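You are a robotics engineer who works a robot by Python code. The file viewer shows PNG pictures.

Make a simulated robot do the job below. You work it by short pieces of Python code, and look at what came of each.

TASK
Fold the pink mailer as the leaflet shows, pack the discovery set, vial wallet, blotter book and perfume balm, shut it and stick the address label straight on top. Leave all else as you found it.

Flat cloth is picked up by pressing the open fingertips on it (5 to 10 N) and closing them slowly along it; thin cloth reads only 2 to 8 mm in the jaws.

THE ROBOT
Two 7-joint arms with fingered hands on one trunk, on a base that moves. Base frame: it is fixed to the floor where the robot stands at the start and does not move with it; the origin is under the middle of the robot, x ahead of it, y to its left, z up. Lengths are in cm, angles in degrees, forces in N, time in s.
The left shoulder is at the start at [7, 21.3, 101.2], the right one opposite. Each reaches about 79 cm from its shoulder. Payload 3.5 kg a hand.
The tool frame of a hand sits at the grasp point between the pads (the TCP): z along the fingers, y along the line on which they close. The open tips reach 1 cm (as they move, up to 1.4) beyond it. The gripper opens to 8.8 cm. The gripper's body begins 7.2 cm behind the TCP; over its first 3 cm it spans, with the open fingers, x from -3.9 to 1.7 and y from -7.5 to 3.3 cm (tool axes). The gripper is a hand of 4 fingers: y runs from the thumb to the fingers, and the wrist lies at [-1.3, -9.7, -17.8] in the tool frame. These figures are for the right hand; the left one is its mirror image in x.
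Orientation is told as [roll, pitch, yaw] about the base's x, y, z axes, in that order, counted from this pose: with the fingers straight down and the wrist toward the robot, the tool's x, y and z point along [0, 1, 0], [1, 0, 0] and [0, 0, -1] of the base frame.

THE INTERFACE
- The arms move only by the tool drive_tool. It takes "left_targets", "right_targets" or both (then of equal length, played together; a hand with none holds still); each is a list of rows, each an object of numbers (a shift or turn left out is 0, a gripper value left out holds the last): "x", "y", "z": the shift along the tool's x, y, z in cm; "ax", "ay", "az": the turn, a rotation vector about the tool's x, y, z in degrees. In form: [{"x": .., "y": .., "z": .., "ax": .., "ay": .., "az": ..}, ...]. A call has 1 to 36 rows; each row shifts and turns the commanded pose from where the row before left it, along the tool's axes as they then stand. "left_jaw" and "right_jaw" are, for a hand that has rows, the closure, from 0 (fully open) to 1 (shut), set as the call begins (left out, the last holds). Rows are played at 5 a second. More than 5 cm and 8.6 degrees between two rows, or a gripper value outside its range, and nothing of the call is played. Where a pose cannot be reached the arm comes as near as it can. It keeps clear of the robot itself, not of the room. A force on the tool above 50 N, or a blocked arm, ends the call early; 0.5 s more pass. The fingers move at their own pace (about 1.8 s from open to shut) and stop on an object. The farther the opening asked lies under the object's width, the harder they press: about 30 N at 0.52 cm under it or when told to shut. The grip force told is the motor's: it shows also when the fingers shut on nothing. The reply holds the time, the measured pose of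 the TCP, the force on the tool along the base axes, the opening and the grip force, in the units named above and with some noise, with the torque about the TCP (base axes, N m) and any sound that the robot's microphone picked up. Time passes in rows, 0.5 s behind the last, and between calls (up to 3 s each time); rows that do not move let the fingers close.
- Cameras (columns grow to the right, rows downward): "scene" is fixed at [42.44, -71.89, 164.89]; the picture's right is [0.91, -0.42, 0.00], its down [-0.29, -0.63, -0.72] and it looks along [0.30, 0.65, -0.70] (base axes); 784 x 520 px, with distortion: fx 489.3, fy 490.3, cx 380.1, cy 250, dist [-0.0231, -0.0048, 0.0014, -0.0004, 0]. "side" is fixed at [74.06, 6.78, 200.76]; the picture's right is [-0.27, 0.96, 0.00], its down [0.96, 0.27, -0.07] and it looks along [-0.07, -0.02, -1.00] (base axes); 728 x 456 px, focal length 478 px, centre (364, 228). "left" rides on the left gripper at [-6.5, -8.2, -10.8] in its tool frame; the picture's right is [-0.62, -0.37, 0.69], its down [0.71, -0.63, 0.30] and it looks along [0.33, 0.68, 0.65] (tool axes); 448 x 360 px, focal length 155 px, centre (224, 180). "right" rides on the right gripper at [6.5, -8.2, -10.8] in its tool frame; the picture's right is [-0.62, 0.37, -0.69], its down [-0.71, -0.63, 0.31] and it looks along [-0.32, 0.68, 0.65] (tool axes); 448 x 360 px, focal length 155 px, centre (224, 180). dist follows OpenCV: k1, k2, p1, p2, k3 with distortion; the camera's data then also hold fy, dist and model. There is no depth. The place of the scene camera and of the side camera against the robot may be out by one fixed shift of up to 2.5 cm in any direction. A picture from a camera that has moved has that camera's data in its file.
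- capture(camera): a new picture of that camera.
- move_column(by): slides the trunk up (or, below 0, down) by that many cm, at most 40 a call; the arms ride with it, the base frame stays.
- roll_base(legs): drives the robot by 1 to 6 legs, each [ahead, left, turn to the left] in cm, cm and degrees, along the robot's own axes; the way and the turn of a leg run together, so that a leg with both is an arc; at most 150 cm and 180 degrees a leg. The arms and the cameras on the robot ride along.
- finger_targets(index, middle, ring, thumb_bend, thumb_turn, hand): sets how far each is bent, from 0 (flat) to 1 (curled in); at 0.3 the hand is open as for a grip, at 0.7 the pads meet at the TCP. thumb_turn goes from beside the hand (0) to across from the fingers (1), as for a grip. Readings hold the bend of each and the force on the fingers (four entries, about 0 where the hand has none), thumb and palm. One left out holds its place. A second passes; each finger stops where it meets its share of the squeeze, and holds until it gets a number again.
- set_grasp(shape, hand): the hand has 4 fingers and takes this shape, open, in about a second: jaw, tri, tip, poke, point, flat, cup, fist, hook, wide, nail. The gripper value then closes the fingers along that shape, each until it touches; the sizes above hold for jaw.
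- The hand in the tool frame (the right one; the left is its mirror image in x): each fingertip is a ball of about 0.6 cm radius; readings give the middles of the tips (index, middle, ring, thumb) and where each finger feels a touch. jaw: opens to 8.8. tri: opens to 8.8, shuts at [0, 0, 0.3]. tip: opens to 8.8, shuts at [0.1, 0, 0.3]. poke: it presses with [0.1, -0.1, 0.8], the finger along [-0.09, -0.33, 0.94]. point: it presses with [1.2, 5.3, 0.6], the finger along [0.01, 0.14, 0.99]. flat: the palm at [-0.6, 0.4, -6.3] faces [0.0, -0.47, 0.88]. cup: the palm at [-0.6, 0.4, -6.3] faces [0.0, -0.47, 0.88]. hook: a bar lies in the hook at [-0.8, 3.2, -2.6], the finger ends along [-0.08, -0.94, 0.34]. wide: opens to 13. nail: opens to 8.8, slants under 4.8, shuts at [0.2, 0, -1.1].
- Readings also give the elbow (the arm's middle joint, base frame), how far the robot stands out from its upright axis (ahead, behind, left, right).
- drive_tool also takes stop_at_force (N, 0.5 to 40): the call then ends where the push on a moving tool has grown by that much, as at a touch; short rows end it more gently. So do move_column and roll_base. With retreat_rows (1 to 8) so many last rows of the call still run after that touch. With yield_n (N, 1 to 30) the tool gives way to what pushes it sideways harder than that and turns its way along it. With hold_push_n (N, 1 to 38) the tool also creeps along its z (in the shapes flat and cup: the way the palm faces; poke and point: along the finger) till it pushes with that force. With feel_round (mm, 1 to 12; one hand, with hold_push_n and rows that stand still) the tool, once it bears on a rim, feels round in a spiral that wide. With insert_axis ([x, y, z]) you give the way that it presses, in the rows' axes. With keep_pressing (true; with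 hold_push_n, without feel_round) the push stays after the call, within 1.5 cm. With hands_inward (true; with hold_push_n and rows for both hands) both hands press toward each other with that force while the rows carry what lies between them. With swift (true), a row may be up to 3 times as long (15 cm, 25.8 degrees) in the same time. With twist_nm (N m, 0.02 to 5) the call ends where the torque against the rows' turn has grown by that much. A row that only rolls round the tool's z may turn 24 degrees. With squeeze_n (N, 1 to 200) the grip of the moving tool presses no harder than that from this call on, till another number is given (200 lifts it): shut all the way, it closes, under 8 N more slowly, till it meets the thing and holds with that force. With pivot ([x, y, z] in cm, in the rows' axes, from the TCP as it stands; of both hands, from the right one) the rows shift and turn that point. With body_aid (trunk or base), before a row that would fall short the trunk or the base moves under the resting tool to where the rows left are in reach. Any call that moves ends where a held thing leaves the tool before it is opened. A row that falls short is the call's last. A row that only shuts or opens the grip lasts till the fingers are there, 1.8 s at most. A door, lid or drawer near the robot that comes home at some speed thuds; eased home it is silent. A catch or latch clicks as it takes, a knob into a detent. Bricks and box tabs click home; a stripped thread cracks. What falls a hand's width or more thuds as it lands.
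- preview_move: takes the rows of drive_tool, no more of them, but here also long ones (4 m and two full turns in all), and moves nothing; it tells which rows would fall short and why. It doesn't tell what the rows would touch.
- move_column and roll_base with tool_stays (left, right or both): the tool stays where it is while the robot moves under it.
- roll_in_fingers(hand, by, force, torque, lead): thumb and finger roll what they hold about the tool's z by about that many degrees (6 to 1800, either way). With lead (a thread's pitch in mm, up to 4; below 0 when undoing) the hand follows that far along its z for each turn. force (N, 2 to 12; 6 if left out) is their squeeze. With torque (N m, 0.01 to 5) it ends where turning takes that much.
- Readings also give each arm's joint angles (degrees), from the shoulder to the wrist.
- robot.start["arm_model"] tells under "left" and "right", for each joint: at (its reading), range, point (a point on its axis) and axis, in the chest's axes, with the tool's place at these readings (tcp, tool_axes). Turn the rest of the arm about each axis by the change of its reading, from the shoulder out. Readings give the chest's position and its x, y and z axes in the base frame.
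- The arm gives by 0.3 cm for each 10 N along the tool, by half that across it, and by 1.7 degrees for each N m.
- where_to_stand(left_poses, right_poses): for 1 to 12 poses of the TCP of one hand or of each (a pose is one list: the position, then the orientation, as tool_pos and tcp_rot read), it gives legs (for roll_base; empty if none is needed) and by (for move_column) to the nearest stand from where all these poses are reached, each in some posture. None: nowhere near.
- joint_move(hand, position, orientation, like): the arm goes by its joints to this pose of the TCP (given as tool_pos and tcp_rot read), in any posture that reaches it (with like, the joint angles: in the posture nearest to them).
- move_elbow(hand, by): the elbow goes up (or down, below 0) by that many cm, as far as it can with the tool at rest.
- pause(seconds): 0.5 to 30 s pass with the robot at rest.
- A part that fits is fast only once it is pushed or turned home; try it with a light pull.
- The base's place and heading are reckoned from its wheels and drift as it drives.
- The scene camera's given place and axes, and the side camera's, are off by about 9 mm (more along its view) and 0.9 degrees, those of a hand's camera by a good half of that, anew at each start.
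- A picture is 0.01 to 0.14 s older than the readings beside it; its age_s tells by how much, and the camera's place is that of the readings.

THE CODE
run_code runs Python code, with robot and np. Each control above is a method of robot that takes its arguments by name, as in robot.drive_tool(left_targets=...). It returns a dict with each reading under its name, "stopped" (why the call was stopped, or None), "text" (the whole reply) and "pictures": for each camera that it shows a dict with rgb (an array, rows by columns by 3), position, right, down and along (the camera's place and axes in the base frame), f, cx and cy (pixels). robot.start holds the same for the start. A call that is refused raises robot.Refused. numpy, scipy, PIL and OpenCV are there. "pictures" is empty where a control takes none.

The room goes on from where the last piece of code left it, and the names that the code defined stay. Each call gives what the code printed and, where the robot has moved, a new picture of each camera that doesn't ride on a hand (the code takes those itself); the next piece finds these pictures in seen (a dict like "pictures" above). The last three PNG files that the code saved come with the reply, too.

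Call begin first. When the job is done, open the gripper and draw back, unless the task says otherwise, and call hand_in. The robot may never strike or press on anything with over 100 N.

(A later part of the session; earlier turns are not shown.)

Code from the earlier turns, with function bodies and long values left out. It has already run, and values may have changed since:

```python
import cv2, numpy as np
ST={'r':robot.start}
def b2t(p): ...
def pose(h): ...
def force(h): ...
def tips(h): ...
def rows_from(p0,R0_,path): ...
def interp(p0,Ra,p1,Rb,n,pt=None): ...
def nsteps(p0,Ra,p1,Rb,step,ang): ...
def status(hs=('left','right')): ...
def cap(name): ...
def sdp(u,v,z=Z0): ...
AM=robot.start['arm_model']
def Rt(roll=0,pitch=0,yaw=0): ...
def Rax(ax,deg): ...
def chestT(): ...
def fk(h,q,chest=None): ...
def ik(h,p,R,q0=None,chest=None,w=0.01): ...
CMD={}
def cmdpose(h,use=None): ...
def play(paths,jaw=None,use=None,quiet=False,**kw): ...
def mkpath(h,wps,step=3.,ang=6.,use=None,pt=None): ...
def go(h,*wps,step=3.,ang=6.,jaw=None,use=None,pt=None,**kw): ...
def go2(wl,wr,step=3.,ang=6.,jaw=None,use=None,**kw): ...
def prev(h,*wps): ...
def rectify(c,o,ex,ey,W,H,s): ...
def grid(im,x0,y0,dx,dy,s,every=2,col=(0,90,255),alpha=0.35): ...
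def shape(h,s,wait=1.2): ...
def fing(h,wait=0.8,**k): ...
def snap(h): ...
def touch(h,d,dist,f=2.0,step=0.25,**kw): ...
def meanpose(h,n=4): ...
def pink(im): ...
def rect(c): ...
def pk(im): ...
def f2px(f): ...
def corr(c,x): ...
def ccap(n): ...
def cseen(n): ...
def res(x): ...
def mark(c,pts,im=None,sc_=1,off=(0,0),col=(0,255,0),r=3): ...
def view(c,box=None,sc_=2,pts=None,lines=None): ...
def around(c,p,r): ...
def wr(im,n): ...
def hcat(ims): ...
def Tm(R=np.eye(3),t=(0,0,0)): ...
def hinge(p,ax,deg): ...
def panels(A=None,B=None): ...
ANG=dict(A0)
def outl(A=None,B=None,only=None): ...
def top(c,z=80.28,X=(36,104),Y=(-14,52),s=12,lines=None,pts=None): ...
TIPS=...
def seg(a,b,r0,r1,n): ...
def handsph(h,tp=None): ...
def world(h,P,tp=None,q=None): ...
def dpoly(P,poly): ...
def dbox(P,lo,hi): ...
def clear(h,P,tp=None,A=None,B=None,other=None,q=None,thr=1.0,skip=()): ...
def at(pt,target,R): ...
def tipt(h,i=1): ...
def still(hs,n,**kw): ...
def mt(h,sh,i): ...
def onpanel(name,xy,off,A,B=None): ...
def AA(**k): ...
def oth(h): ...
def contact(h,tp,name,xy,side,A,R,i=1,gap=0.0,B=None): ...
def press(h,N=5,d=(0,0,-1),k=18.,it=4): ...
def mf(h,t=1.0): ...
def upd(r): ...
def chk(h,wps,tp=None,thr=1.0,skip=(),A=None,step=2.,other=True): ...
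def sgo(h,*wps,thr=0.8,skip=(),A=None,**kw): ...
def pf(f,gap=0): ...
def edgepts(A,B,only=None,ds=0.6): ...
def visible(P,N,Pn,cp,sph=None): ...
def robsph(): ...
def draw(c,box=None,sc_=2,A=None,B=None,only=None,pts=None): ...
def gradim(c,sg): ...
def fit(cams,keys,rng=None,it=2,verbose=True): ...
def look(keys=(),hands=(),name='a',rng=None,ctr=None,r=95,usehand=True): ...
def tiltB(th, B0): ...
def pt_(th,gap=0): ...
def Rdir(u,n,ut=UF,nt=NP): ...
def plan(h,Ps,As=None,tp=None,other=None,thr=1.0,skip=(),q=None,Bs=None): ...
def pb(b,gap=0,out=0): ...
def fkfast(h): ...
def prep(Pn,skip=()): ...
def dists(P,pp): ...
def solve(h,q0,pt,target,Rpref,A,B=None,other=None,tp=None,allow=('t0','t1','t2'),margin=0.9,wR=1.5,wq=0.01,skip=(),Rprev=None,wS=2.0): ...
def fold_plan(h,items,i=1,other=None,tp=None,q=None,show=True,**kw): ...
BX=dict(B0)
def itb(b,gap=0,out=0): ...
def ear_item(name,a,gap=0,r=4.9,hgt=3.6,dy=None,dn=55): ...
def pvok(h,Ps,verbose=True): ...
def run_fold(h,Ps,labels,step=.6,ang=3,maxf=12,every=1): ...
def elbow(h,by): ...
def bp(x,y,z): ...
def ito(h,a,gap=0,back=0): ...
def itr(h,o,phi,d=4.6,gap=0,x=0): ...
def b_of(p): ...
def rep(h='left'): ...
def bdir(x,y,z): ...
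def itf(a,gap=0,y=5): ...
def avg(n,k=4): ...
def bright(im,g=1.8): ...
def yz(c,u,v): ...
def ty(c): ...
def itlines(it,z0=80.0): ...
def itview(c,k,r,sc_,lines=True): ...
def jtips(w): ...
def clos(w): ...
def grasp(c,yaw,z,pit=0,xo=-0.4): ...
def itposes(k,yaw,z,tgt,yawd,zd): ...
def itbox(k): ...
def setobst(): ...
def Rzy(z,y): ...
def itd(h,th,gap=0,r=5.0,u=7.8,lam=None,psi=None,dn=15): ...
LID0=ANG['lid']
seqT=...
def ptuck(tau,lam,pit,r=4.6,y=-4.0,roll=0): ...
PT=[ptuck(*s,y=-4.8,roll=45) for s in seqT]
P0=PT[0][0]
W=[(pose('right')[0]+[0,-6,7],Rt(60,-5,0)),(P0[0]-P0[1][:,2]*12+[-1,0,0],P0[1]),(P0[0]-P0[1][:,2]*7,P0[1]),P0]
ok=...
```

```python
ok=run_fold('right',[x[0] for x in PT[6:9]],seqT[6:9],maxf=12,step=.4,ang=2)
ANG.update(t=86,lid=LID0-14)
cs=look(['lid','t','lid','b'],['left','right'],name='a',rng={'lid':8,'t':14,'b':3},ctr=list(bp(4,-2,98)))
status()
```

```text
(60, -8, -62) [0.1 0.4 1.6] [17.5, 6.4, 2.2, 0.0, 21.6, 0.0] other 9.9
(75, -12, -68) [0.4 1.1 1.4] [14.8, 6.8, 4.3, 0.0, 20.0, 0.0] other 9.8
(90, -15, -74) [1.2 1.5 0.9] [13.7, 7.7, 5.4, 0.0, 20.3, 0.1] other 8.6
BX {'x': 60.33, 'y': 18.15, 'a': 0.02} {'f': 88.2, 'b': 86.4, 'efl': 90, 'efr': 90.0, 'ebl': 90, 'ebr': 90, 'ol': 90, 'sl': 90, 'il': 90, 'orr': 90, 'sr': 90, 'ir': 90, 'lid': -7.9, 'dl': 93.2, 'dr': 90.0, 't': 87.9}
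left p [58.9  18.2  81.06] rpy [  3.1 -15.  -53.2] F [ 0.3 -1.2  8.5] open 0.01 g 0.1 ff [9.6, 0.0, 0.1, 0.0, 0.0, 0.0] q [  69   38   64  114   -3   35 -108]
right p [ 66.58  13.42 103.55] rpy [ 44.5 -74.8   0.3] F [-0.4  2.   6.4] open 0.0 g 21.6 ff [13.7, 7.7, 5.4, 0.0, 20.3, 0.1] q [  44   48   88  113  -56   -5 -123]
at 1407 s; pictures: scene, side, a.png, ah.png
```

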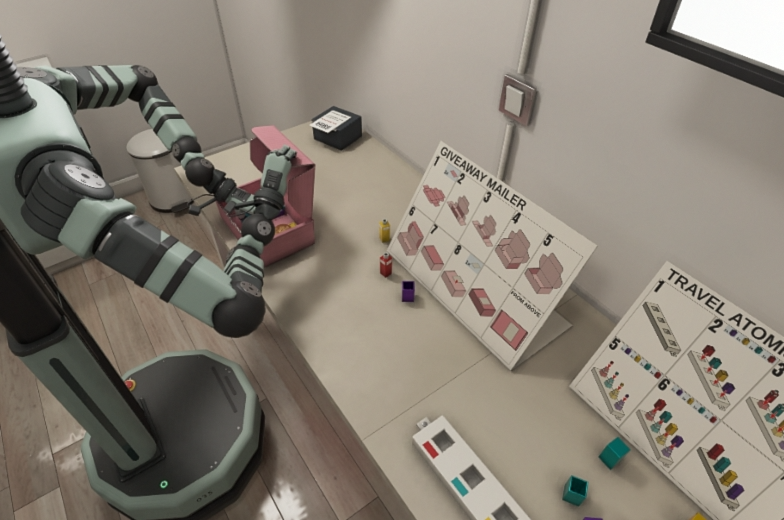

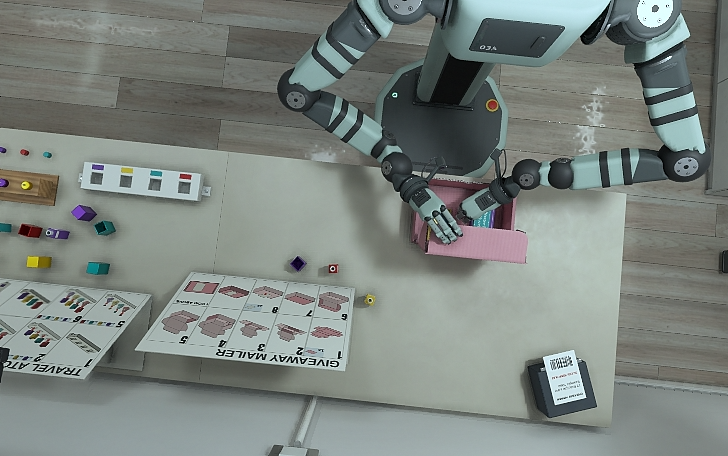

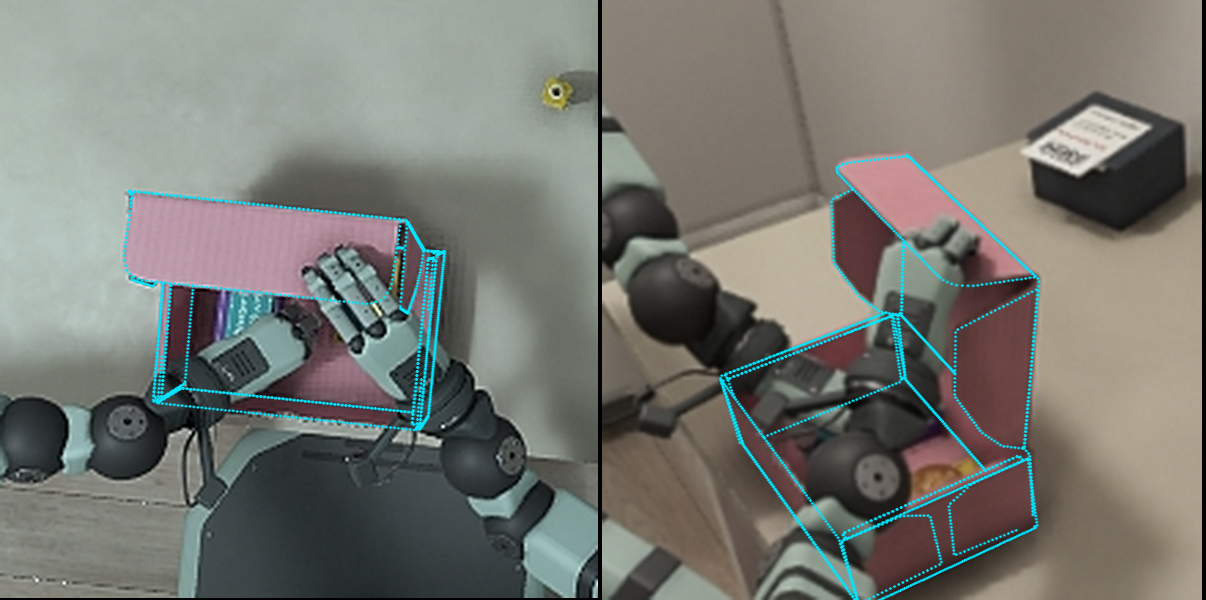

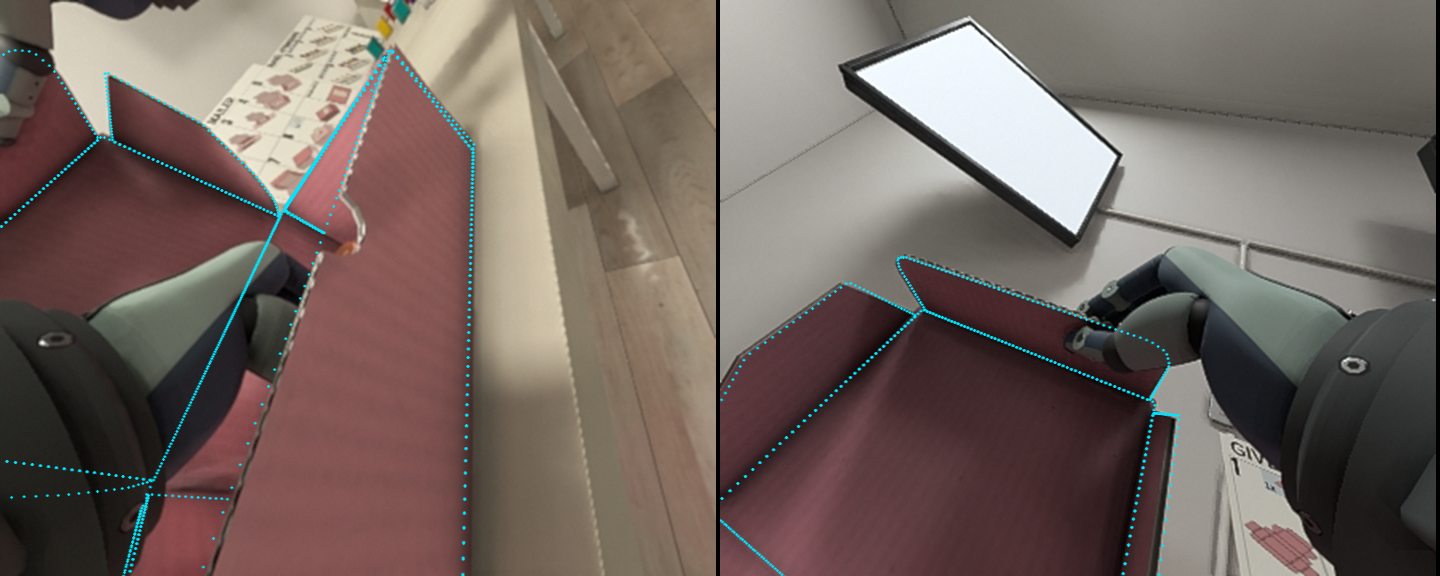

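```python
ok=run_fold('right',[PT[9][0]],seqT[9:],maxf=12,step=.4,ang=2)
ANG.update(t=97,lid=LID0-15)
cs=look(['lid','t','lid','b'],['left','right'],name='a',rng={'lid':6,'t':8,'b':3},ctr=list(bp(4,-2,98)))
back=[(85,-10,-72),(75,-4,-68),(66,0,-64)]
ok=run_fold('right',[ptuck(*s,y=-4.8,roll=45)[0] for s in back],back,maxf=12,step=.4,ang=2)
still(['right'],6,jaw={'right':0.62},quiet=True,use=True)
p,R=cmdpose('right')
go('right',p-R[:,2]*6,step=1,quiet=True)
upd(robot.pause(seconds=1.5))
ANG.update(t=64,lid=LID0)
cs=look(['lid','t','lid','b','dl','dr','f','x','y','a'],['left','right'],name='a',rng={'lid':8,'t':14,'b':3,'dl':5,'dr':5,'f':3,'x':.4,'y':.4,'a':1.5},ctr=list(bp(4,-2,98)))
status()
```

```text
(100, -16, -78) [ 0.7 -0.   0.1] [13.9, 7.6, 6.5, 0.0, 20.9, 0.0] other 10.4
BX {'x': 60.33, 'y': 18.15, 'a': 0.02} {'f': 88.2, 'b': 86.3, 'efl': 90, 'efr': 90.0, 'ebl': 90, 'ebr': 90, 'ol': 90, 'sl': 90, 'il': 90, 'orr': 90, 'sr': 90, 'ir': 90, 'lid': -9.1, 'dl': 93.2, 'dr': 90.0, 't': 97.8}
(85, -10, -72) [ 0.4 -0.  -3.4] [12.3, 6.8, 6.0, 0.0, 21.0, 0.1] other 10.1
(75, -4, -68) [ 1.2 -1.3 -3.2] [12.1, 6.6, 7.0, 0.1, 21.9, 0.1] other 9.6
(66, 0, -64) [ 1.  -0.2 -4.4] [12.0, 6.3, 6.4, 0.0, 22.2, 0.1] other 10.1
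BX {'x': 60.52, 'y': 18.06, 'a': -0.33} {'f': 86.0, 'b': 86.8, 'efl': 90, 'efr': 90.0, 'ebl': 90, 'ebr': 90, 'ol': 90, 'sl': 90, 'il': 90, 'orr': 90, 'sr': 90, 'ir': 90, 'lid': 1.6, 'dl': 92.0, 'dr': 90.7, 't': 69.1}
left p [58.91 18.2  81.06] rpy [  3.1 -15.  -53.2] F [-0.5 -0.5 10.4] open 0.01 g 0.1 ff [10.4, 0.0, 0.0, 0.1, 0.1, 0.1] q [  69   38   64  114   -3   35 -108]
right p [ 59.38   8.96 105.97] rpy [ 44.7 -64.    0.3] F [ 0.6  0.2 -0.7] open 3.24 g 0.0 ff [0.1, 0.0, 0.0, 0.0, 0.0, 0.1] q [  43   65   83  137  -56    3 -125]
at 1422 s; pictures: scene, side, a.png, ah.png
```

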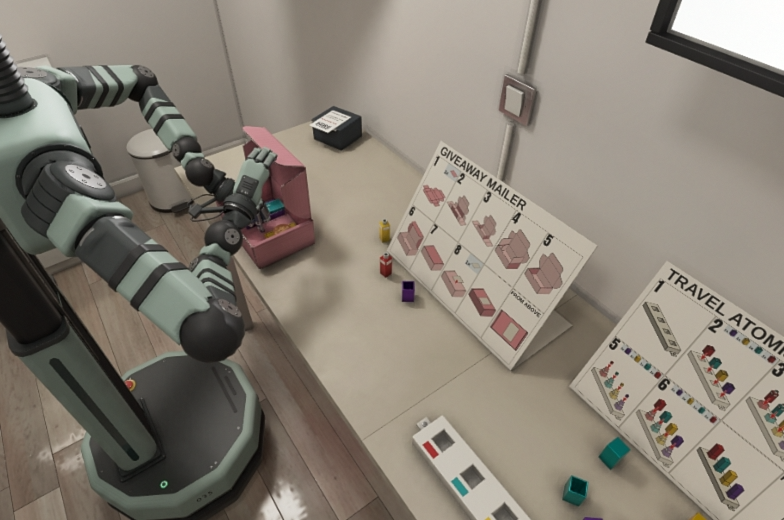

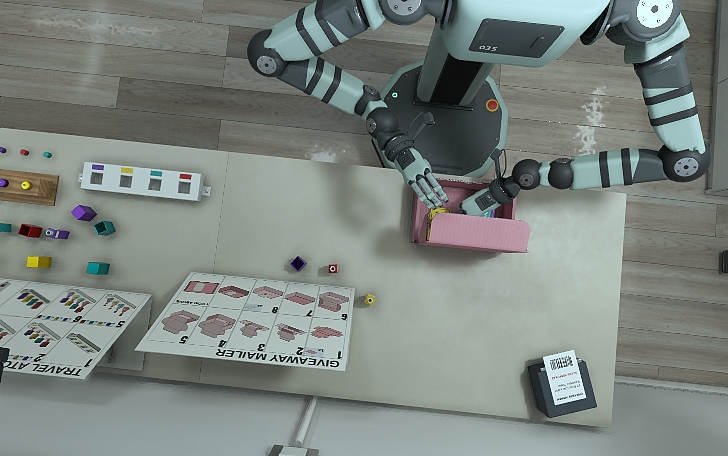

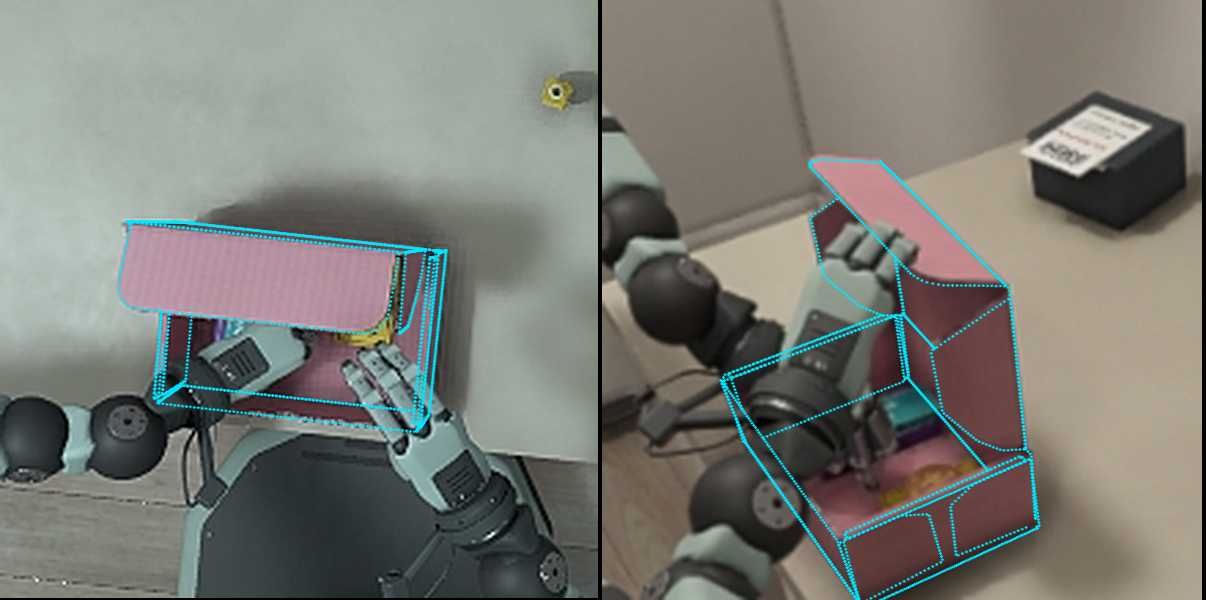

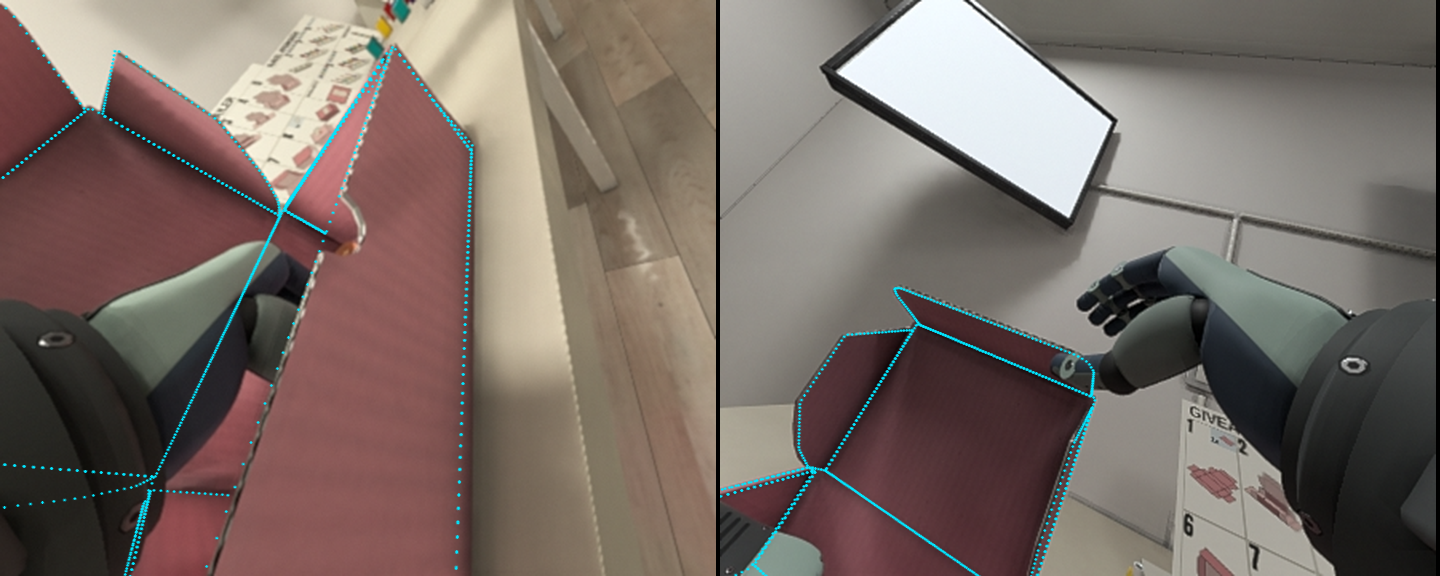

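```python
BX.update(x=60.33,y=18.15,a=0.0);ANG.update(f=88.2,lid=2.5)
p,R=cmdpose('left',True)
go('left',p+[0,0,1.5],use=True,quiet=True,step=.5)
W=[(np.array([60,-4,106.]),Rt(40,-35,0))]
print(pvok('right',W));sgo('right',*W,quiet=True)
W=[p+[-0.5,0,5],p+[-2,2,10],(np.array([55,34,92.]),Rt(0,-15,-65)),(np.array([60,44,93.]),Rt(0,-10,-80))]
print(pvok('left',W));sgo('left',*W,thr=.4,step=2.2)
def AL(al,tau=None,b=None):
    b=ANG['b'] if b is None else b
    return AA(b=b,lid=180-al-b,t=ANG['t'] if tau is None else tau)
def plid(al,a,pit,gap=0,y=-1.5,roll=0,tip=(-0.9,4.99,0.27),tau=None):
    A=AL(al,tau);tg=onpanel('lid',(29.85-a,y),-0.75-gap,A)
    return at(tip,tg,Rt(roll,pit,BX['a'])),A
seqL=[(90,1.6,16),(80,1.9,12),(70,2.2,8),(60,2.5,4),(50,2.8,0),(40,3.1,-5),(30,3.4,-12)]
def pB(y=1.0,h=4.5,gap=0.1):
    tg=onpanel('b',(7.65+h,y),-0.75-gap,{});return at(mt('left','poke',0),tg,Rt(6,-12,-92+BX['a']))
cp,cR=chestT()
for sh in[(0,0,0),(0,8,3),(-2,8,4),(0,12,4)]:
    print(sh);q=np.array([110,40,85,105,70,0,-30.]);out=[]
    for P_ in [plid(*s)[0] for s in seqL]+[plid(24,4.5,-27,tip=(-.9,3.5,.3))[0],plid(0,3,-27,tip=(-.9,3.5,.3))[0]]:
        q,e=ik('right',*P_,q0=q,chest=(cp+sh,cR));out.append((q.round().astype(int).tolist(),round(e,1)))
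    print(out[0],out[3],out[6],out[7],out[8])
    q,e=ik('left',*pB(),q0=np.array([61,51,105,99,59,-9,-137.]),chest=(cp+sh,cR));print('  B',q.round(),round(e,1))
print(AM['right']['range'])
```

```text
True
True
left p [59.95 44.07 92.95] rpy [  0.3  -9.7 -79.9] F [ 0.  -1.1 -0.4] open 0.01 g 0.1 ff [0.0, 0.0, 0.1, 0.0, 0.0, 0.0] q [ 103   74   63  105   40  -33 -129]
(0, 0, 0)
([112, 10, 82, 95, 82, 0, -5], np.float64(0.0)) ([115, 7, 78, 122, 83, 14, 26], np.float64(0.0)) ([120, -22, 57, 134, 83, 30, 68], np.float64(0.5)) ([115, -22, 47, 128, 83, 43, 67], np.float64(5.0)) ([106, -22, 43, 124, 83, 48, 66], np.float64(6.9))
  B [  65.   27.  103.   73.   50.  -14. -143.] 0.0
(0, 8, 3)
([108, 25, 80, 106, 80, 5, -9], np.float64(0.0)) ([109, 23, 74, 133, 83, 24, 20], np.float64(0.0)) ([115, -22, 40, 142, 83, 45, 81], np.float64(0.5)) ([109, -22, 31, 132, 83, 54, 78], np.float64(4.9)) ([100, -22, 27, 127, 83, 58, 77], np.float64(6.6))
  B [  64.   13.  100.   61.   45.  -12. -143.] 0.0
(-2, 8, 4)
([107, 24, 79, 101, 78, 6, -14], np.float64(0.0)) ([105, 24, 75, 127, 82, 26, 13], np.float64(0.0)) ([111, -17, 39, 137, 83, 48, 73], np.float64(0.1)) ([106, -22, 28, 127, 83, 56, 77], np.float64(3.9)) ([97, -22, 25, 122, 83, 60, 77], np.float64(5.4))
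  B [  67.    9.   96.   50.   43.  -18. -145.] 0.1
(0, 12, 4)
([108, 32, 79, 109, 78, 7, -14], np.float64(0.0)) ([106, 33, 74, 136, 83, 28, 13], np.float64(0.0)) ([111, -22, 29, 143, 83, 54, 86], np.float64(0.8)) ([105, -22, 21, 133, 83, 61, 84], np.float64(4.9)) ([96, -22, 18, 128, 83, 63, 84], np.float64(6.5))
  B [  65.    5.   97.   53.   42.  -12. -143.] 0.1
[[-66.0, 170.0], [-23.0, 147.0], [-147.0, 147.0], [2.0, 144.0], [-84.0, 84.0], [-115.0, 115.0], [-172.0, 172.0]]
at 1430 s; pictures: scene, side
```

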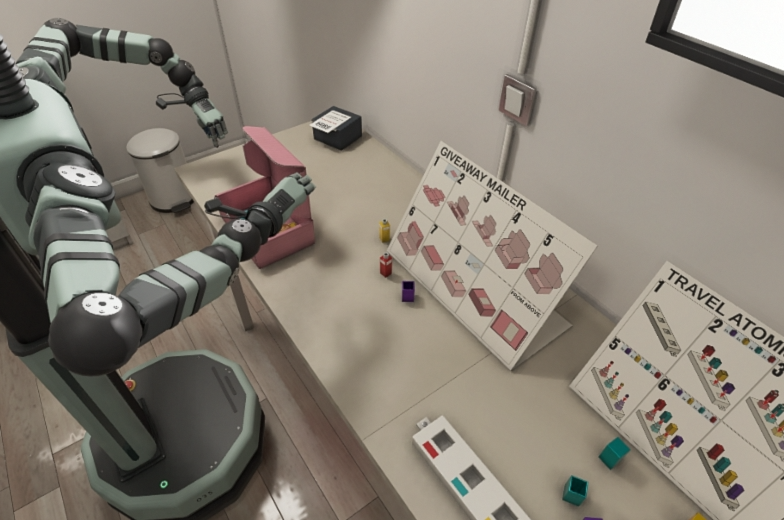

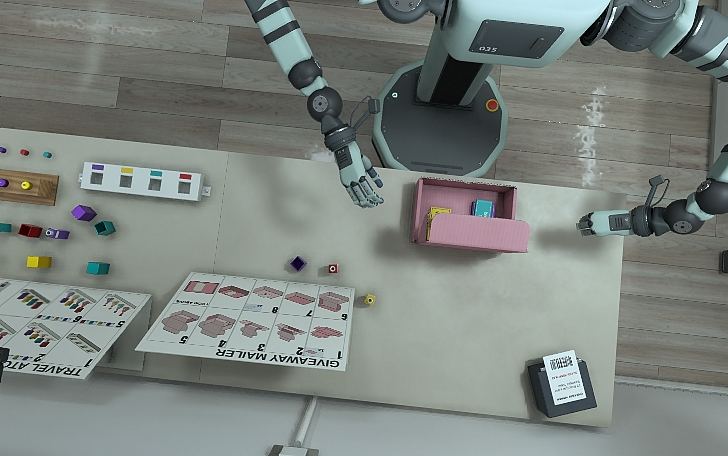

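```python
from scipy.optimize import brentq
def plid(al,a,pit,gap=0,y=-0.5,yaw=25,tp='jaw',tau=None):
    A=AL(al,tau);T=panels(A)['lid'][1];n=-T[:3,2];R=Rt(0,pit,yaw+BX['a']);tp=np.array(TIPS[tp]) if isinstance(tp,str) else np.array(tp)
    i=int(np.argmin(tp[:3]@R.T@n));tg=onpanel('lid',(29.85-a,y),-0.75-gap,A)
    p=tg-R@tp[1];p=p+n*((tp[1]-tp[i])@R.T@n)
    return (p,R),A
def pV(al,tau,tp,r=4.2,y=-3.0,yaw=25,gl=0,gt=0,b=None,roll=0):
    A=AL(al,tau,b);T=panels(A)['lid'][1];n=-T[:3,2];tp=np.array(tp);tg=onpanel('t',(29.85+r,y),-0.75-gt,A);o=onpanel('lid',(25,0),0,A)
    def f(pit):
        R=Rt(roll,pit,yaw+BX['a']);return (((tp[:3]-tp[3])@R.T+tg-o)@n).min()-0.75-gl
    pit=brentq(f,-75,45);R=Rt(roll,pit,yaw+BX['a']);P=(tg-R@tp[3],R)
    a=[29.85-(np.linalg.inv(T)@np.r_[P[0]+R@t,1])[0] for t in tp[:3]]
    return P,A,pit,np.round(a,1)
tpV=jtips(6.4)
for yaw in(25,40):
  for sh in[(0,0,0),(-3,0,2),(-3,4,2)]:
    q=np.array([100,60,85,105,50,0,-60.]);out=[]
    Ps=[plid(*s,yaw=yaw)[0] for s in seqL]+[pV(al,tau,tpV,yaw=yaw)[0] for al,tau in[(35,72),(30,88),(27,100),(18,102)]]+[plid(0,3,-22,yaw=yaw,tp=tpV)[0]]
    for P_ in Ps:
        q,e=ik('right',*P_,q0=q,chest=(cp+sh,cR));out.append(str(q.round().astype(int).tolist())+'%.1f'%e)
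    print(yaw,sh,*[out[i] for i in(0,3,6,7,9,11)],sep='\n   ')
  print([ (round(pV(al,tau,tpV,yaw=yaw)[2]),pV(al,tau,tpV,yaw=yaw)[3]) for al,tau in[(35,72),(30,88),(27,100),(18,102)]])
```

```text
25
   (0, 0, 0)
   [110, 17, 82, 97, 74, -2, -33]0.0
   [108, 22, 82, 126, 73, 19, -12]0.0
   [103, 9, 66, 141, 83, 56, 22]0.1
   [104, 17, 73, 137, 75, 45, 5]0.0
   [96, 11, 62, 137, 82, 70, 18]0.0
   [74, 20, 68, 135, 69, 89, -12]0.0
25
   (-3, 0, 2)
   [107, 15, 80, 88, 71, -1, -40]0.0
   [104, 23, 81, 119, 69, 21, -21]0.0
   [93, 22, 70, 134, 66, 59, -10]0.0
   [96, 23, 74, 130, 66, 48, -14]0.0
   [101, 21, 48, 131, 22, 68, -38]0.1
   [104, -5, 28, 129, 13, 80, -15]0.0
25
   (-3, 4, 2)
   [107, 22, 80, 93, 71, -1, -43]0.0
   [104, 31, 80, 123, 68, 21, -25]0.0
   [90, 37, 72, 138, 55, 59, -30]0.0
   [95, 34, 74, 134, 60, 48, -25]0.0
   [85, 43, 56, 134, -6, 64, -85]0.2
   [58, 39, 54, 131, -65, 57, -145]0.0
[(-8, array([2.9, 3.3, 3.7])), (-16, array([3.7, 4.1, 4.5])), (-20, array([4.5, 5. , 5.3])), (-27, array([4.8, 5.3, 5.7]))]
40
   (0, 0, 0)
   [110, 20, 82, 95, 69, -6, -52]0.0
   [106, 31, 83, 125, 64, 15, -37]0.0
   [88, 41, 78, 141, 45, 50, -52]0.0
   [90, 36, 79, 140, 49, 51, -45]0.0
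   [61, 48, 77, 138, -13, 54, -117]0.1
   [50, 49, 74, 136, -28, 50, -134]0.0
40
   (-3, 0, 2)
   [107, 17, 79, 86, 67, -6, -58]0.0
   [103, 31, 81, 117, 60, 15, -45]0.0
   [85, 43, 75, 133, 33, 46, -66]0.0
   [87, 39, 77, 133, 35, 48, -62]0.0
   [68, 46, 70, 131, -13, 48, -111]0.0
   [60, 46, 67, 128, -24, 46, -123]0.0
40
   (-3, 4, 2)
   [107, 24, 79, 90, 67, -6, -61]0.0
   [103, 39, 81, 120, 59, 14, -50]0.0
   [83, 53, 75, 135, 29, 42, -76]0.0
   [85, 49, 77, 136, 30, 44, -71]0.0
   [65, 55, 74, 133, -11, 42, -113]0.0
   [57, 55, 70, 130, -20, 39, -123]0.0
[(-15, array([1.4, 2. , 2.6])), (-22, array([2.2, 2.9, 3.5])), (-25, array([3. , 3.8, 4.4])), (-30, array([3.5, 4.3, 5. ]))]
at 1430 s; pictures: none, as the robot has not moved
```

```python
r=upd(robot.roll_base(legs=[[-3.0,0,0]]));r=upd(robot.move_column(by=2));CMD.clear()
still(['right'],3,jaw={'right':0.0},quiet=True);upd(robot.pause(seconds=1.0))
cc=[avg('side'),avg('scene'),avg('left'),avg('right')]
fit(cc[:2],['a','y','x','b','lid','t'],{'x':.4,'y':.4,'a':1.5,'b':2,'lid':3,'t':5},it=2);B1=dict(BX)
fit(cc[2:],['y','x'],{'x':.6,'y':.6},it=2);B2=dict(BX)
for k in 'xy': BX[k]=(B1[k]+B2[k])/2
al0=180-ANG['b']-ANG['lid'];print(al0)
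seqL=[(al0,1.8,14,22),(80,2.0,11,24),(70,2.3,7,26),(60,2.6,3,29),(50,2.9,-1,32),(40,3.2,-6,35)]
PLd=[plid(al0,1.8,14,gap=1.0,yaw=22)]+[plid(al,a,pit,yaw=yw) for al,a,pit,yw in seqL]
q=plan('right',[x[0] for x in PLd],As=[x[1] for x in PLd],tp='jaw',other=oth('right'),thr=1.5,q=np.array([107,15,80,88,71,-1,-40.]))
P0=PLd[0][0]
W=[(np.array([60,2,111.]),Rt(15,-10,10)),(P0[0]+[0,0,9],P0[1]),P0]
print(pvok('right',W+[x[0] for x in PLd[1:]]),chk('right',W,thr=.6))
```

```text
BX {'x': 60.58, 'y': 18.19, 'a': -0.25} {'f': 88.2, 'b': 86.9, 'efl': 90, 'efr': 90.0, 'ebl': 90, 'ebr': 90, 'ol': 90, 'sl': 90, 'il': 90, 'orr': 90, 'sr': 90, 'ir': 90, 'lid': 1.2, 'dl': 92.0, 'dr': 90.7, 't': 70.5}
BX {'x': 60.26, 'y': 18.11, 'a': -0.25} {'f': 88.2, 'b': 86.9, 'efl': 90, 'efr': 90.0, 'ebl': 90, 'ebr': 90, 'ol': 90, 'sl': 90, 'il': 90, 'orr': 90, 'sr': 90, 'ir': 90, 'lid': 1.2, 'dl': 92.0, 'dr': 90.7, 't': 70.5}
91.92999999999999
0 [ 66.4  16.7 101.9] [107  14  80  87  70   1 -38] 0.0 lid[t0 0.9] t[t3 -0.4 t0 0.9]
1 [ 65.4  16.7 102. ] [107  15  80  90  71   2 -36] 0.0 lid[t0 -0.1 t1 0.6 t2 1.0 f0 1.1 f1 1.4] t[t0 -0.0 t3 0.3 t1 0.6 t2 1.0 f0 1.1 f1 1.4]
2 [ 62.7  16.5 101.6] [107  19  81 102  70   7 -31] 0.0 lid[t0 0.0 t1 0.6 t2 1.2 f0 1.3] t[t3 0.1 t0 0.2 t1 0.9 f0 1.3 t2 1.4]
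3 [ 60.6  16.3 100.6] [106  22  81 111  69  14 -27] 0.0 lid[t0 0.0 t1 0.6 t2 1.2 f0 1.3] t[t3 -0.1 t0 0.5 t1 1.2 f0 1.3]
4 [58.7 16.1 99.3] [104  26  80 120  66  22 -27] 0.0 lid[t0 0.0 t1 0.6 t2 1.3 f0 1.5] t[t3 -0.4 t0 0.7 f0 1.5 t1 1.5]
5 [57.  15.8 97.7] [101  29  79 126  62  30 -29] 0.0 lid[t0 0.0 t1 0.5 t2 1.2] t[t3 0.1 t0 1.0]
6 [55.7 15.6 95.7] [ 95  33  77 131  54  40 -38] 0.0 lid[t0 0.0 t1 0.5 t2 1.1] t[t3 0.3 t0 1.2]
  near [ 66.43  16.69 103.72] t[t3 0.0]
  near [ 66.43  16.69 101.92] t[t3 -0.5]
True 2
at 1436 s; pictures: scene, side
```

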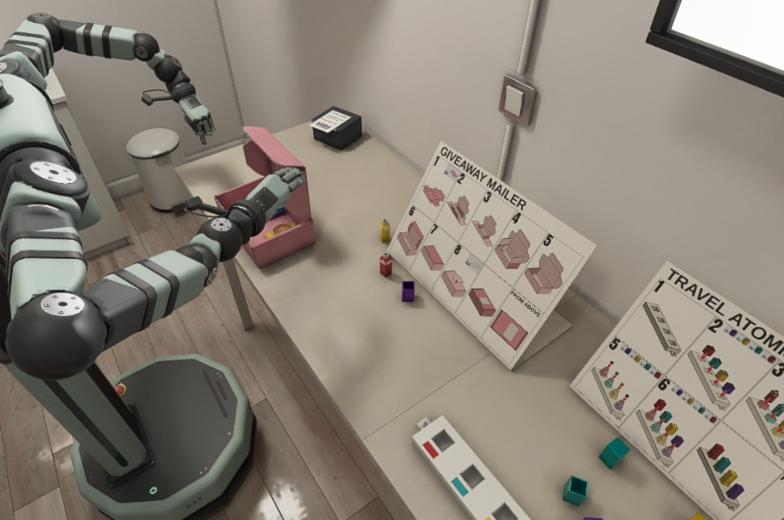

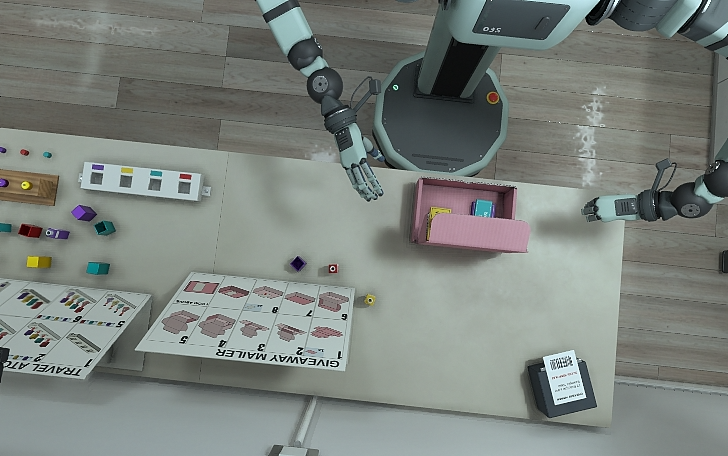

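```python
shape('right','wide',2.0);print(ST['r']['right_fingertips'],ST['r']['right_opening'])
tpW=np.array(ST['r']['right_fingertips'])
def plid2(al,a,pit,yaw,gap=0,tp=None,y=-0.5):
    P,A=plid(al,a,pit,0,y,yaw,tp);n=-panels(A)['lid'][1][:3,2];poly=panels(A)['lid'][0]
    for i in range(10):
        W_,lab=world('right',P,tp);m=np.isin(lab,['t0','t1','t2','f0','f1','f2'])
        d=(dpoly(W_[m,:3],poly)-W_[m,3]-0.14).min()
        if d>-0.02: break
        P=(P[0]-n*d,P[1])
    return (P[0]+n*gap,P[1]),A
seqL=[(al0,2.3,16,22),(80,2.4,13,24),(70,2.6,9,26),(60,2.9,5,29),(50,3.2,0,32),(40,3.5,-6,35)]
PLd=[plid2(*seqL[0],gap=1.0,tp=tpW)]+[plid2(*s,tp=tpW) for s in seqL]
q=plan('right',[x[0] for x in PLd],As=[x[1] for x in PLd],tp=tpW,other=oth('right'),thr=1.5,q=np.array([107,15,80,88,71,-1,-40.]))
P0=PLd[0][0]
W=[(np.array([60,2,111.]),Rt(15,-10,10)),(P0[0]+[0,0,9],P0[1]),P0]
print(pvok('right',W+[x[0] for x in PLd[1:]]),chk('right',W,thr=.6))
```

```text
[[0.47, 6.95, -1.23], [-0.92, 7.11, -1.12], [-2.31, 7.11, -1.4], [0.03, -7.06, -1.33]] 12.93
0 [ 65.   15.8 100.8] [106  16  80  90  71   1 -36] 0.0 lid[t0 0.9 f0 1.0] t[t0 0.9 f0 1.0]
1 [ 64.   15.8 100.8] [106  16  80  93  72   2 -34] 0.0 lid[t0 -0.0 f0 0.4 t1 0.6 f1 0.8 t2 1.0 f2 1.1] t[t0 -0.0 f0 0.4 t1 0.6 f1 0.8 t2 1.0 f2 1.1]
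2 [ 61.1  15.6 100.6] [106  20  81 105  71   7 -29] 0.0 lid[t0 -0.0 f0 0.6 t1 0.7 f1 0.9 t2 1.2 f2 1.3] t[t0 0.0 f0 0.6 t1 0.7 f1 0.9 t2 1.2 f2 1.3]
3 [58.8 15.3 99.5] [105  24  81 115  70  14 -25] 0.0 lid[t0 -0.0 f0 0.6 t1 0.8 f1 0.9 t2 1.2 f2 1.3] t[t0 0.0 f0 0.6 t1 0.8 f1 0.9 t2 1.2 f2 1.3]
4 [57. 15. 98.] [103  27  80 123  67  22 -25] 0.0 lid[t0 0.0 f0 0.6 t1 0.6 f1 1.1 t2 1.4 f2 1.5] t[t0 0.2 f0 0.6 t1 1.0 f1 1.1 t2 1.5 f2 1.5]
5 [55.5 14.7 96.2] [ 99  30  78 129  63  32 -29] 0.0 lid[t0 0.0 t1 0.6 f0 0.8 f1 1.3 t2 1.4] t[t0 0.5 f0 0.8 t1 1.3 f1 1.3]
6 [54.4 14.4 93.9] [ 92  36  75 133  52  44 -41] 0.0 lid[t0 0.0 t1 0.5 f0 0.9 t2 1.3 f1 1.4] t[t0 0.7 f0 0.9 f1 1.4]
True 0
at 1438 s; pictures: scene, side
```

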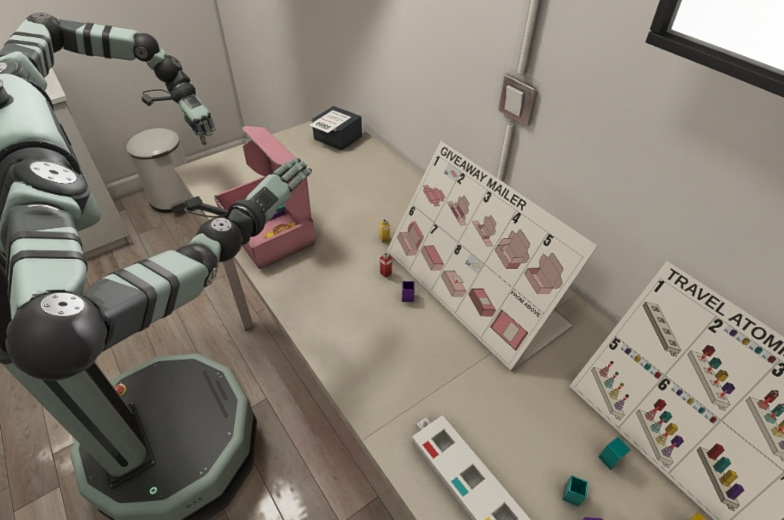

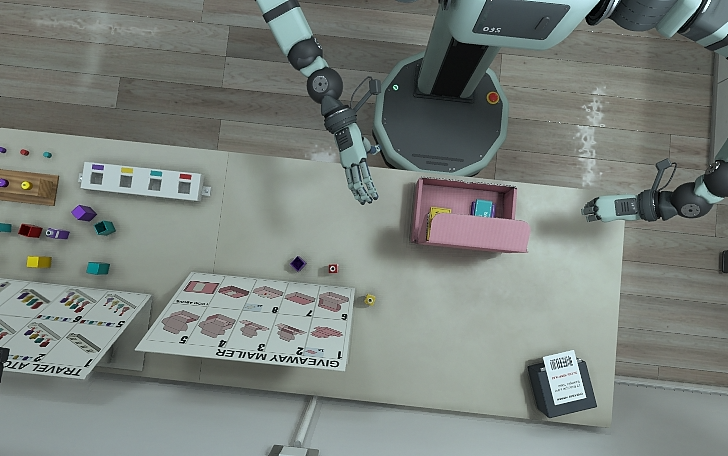

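```python
sgo('right',*W[:2],step=2.5,quiet=True);sgo('right',W[2],thr=.6,step=1.2,quiet=True)
ok=run_fold('right',[x[0] for x in PLd[1:4]],[s[0] for s in seqL[:3]],maxf=5,step=.5,ang=2)
ANG.update(lid=180-70-ANG['b'])
cs=look(['x','y','a','lid','b','t'],['left','right'],name='a',rng={'x':1.0,'y':.5,'a':2,'lid':8,'t':6,'b':3},ctr=list(bp(2,0,90)))
```

```text
91.92999999999999 [ 0.4 -0.2 -0.5] [0.1, 0.0, 0.0, 0.0, 0.1, 0.0] other 0.5
80 [ 0.6  0.1 -0.4] [0.9, 0.0, 0.0, 0.1, 0.0, 0.0] other 0.6
70 [ 0.8 -0.3  0. ] [1.2, 0.1, 0.0, 0.1, 0.0, 0.0] other 0.6
BX {'x': 60.05, 'y': 18.15, 'a': 0.42} {'f': 88.2, 'b': 87.3, 'efl': 90, 'efr': 90.0, 'ebl': 90, 'ebr': 90, 'ol': 90, 'sl': 90, 'il': 90, 'orr': 90, 'sr': 90, 'ir': 90, 'lid': 18.9, 'dl': 92.0, 'dr': 90.7, 't': 65.5}
at 1450 s; pictures: scene, side, a.png, ah.png
```

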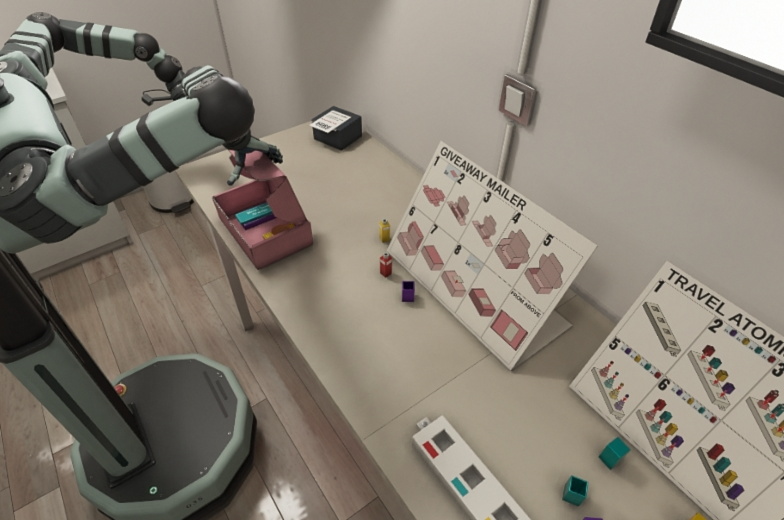

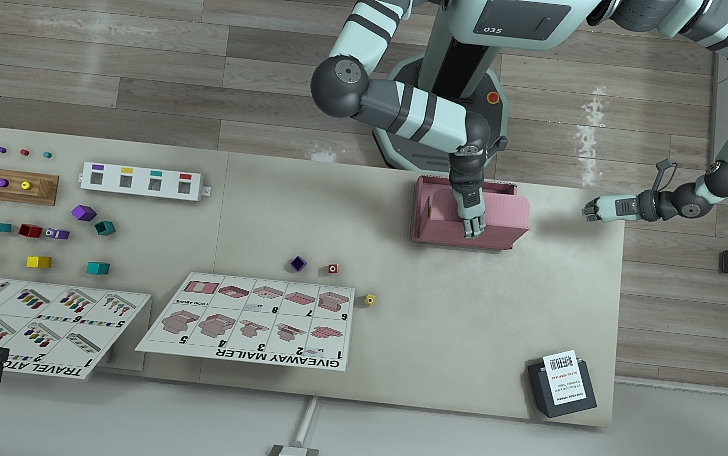

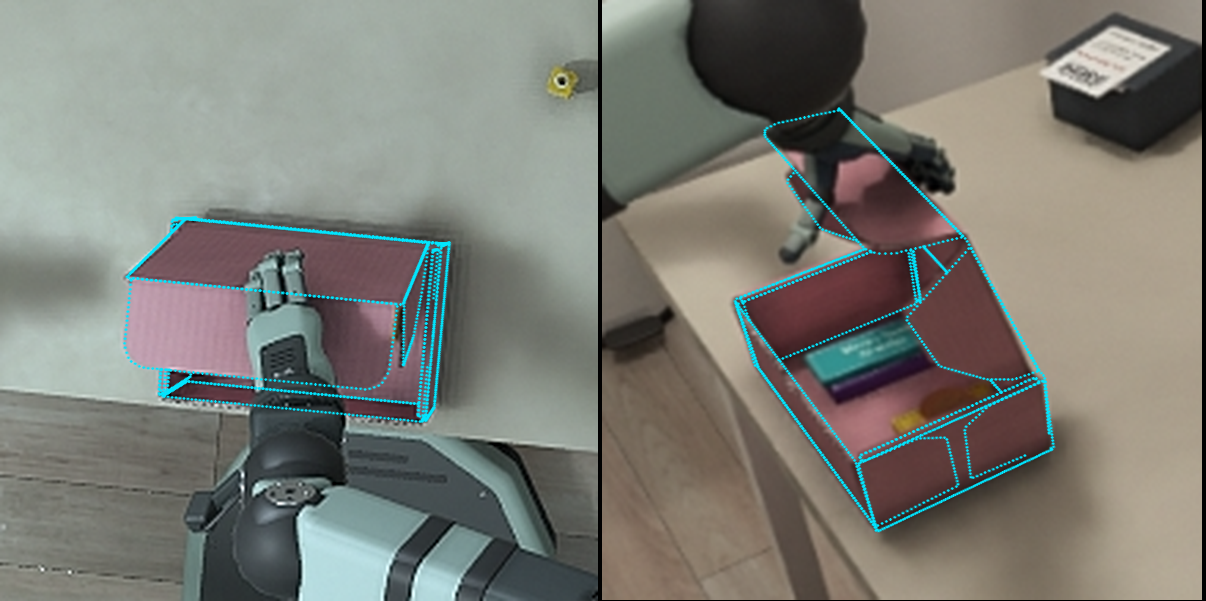

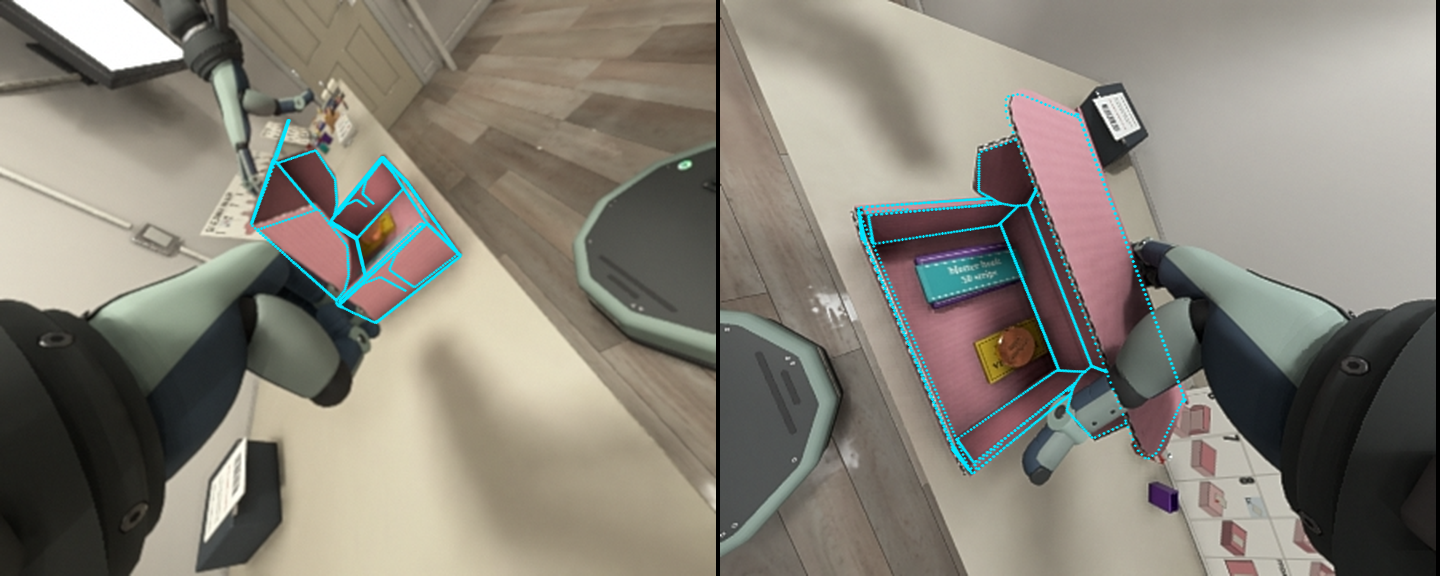

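```python
seqL2=[(66,3.2,8,27),(60,3.7,5,29),(54,4.2,2,31),(48,4.6,-1,32)]
PL2=[plid2(*s,tp=tpW) for s in seqL2]
plan('right',[x[0] for x in PL2],As=[x[1] for x in PL2],tp=tpW,thr=.5)
ok=run_fold('right',[x[0] for x in PL2],[s[0] for s in seqL2],maxf=5,step=.5,ang=2)
ANG.update(lid=180-50-ANG['b'])
cs=look(['x','y','a','lid','b','t'],['left','right'],name='a',rng={'x':1.5,'y':.5,'a':2,'lid':8,'t':6,'b':3},ctr=list(bp(0,0,88)))
```

```text
0 [57.8 15.2 98.6] [111  23  71 119  60  15 -23] 0.0 lid[t0 0.0 f0 0.3] t[t0 0.0 f0 0.3]
1 [57.  15.  97.3] [109  25  70 123  58  21 -25] 0.0 lid[t0 0.0 f0 0.2] t[f0 0.2 t0 0.3]
2 [56.3 14.7 96. ] [107  28  69 126  55  28 -28] 0.0 lid[t0 0.0 f0 0.4] t[f0 0.4 t0 0.5]
3 [55.7 14.6 94.8] [104  29  67 129  51  34 -31] 0.0 lid[t0 0.0 f0 0.5] t[f0 0.5]
66 [0.2 0.6 0.7] [1.6, 0.0, 0.0, 0.0, 0.0, 0.0] other 0.9
60 [0.2 0.1 1.4] [1.9, 0.1, 0.0, 0.0, 0.0, 0.1] other 0.2
54 [-0.4  0.8  2.8] [3.4, 0.1, 0.0, 0.1, 1.5, 0.0] other 1.1
48 [-1.7  0.4  3.4] [4.1, 0.1, 0.2, 0.1, 2.1, 0.1] other 0.7
BX {'x': 59.85, 'y': 18.15, 'a': 0.49} {'f': 88.2, 'b': 87.5, 'efl': 90, 'efr': 90.0, 'ebl': 90, 'ebr': 90, 'ol': 90, 'sl': 90, 'il': 90, 'orr': 90, 'sr': 90, 'ir': 90, 'lid': 39.5, 'dl': 92.0, 'dr': 90.7, 't': 68.1}
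at 1458 s; pictures: scene, side, a.png, ah.png
```

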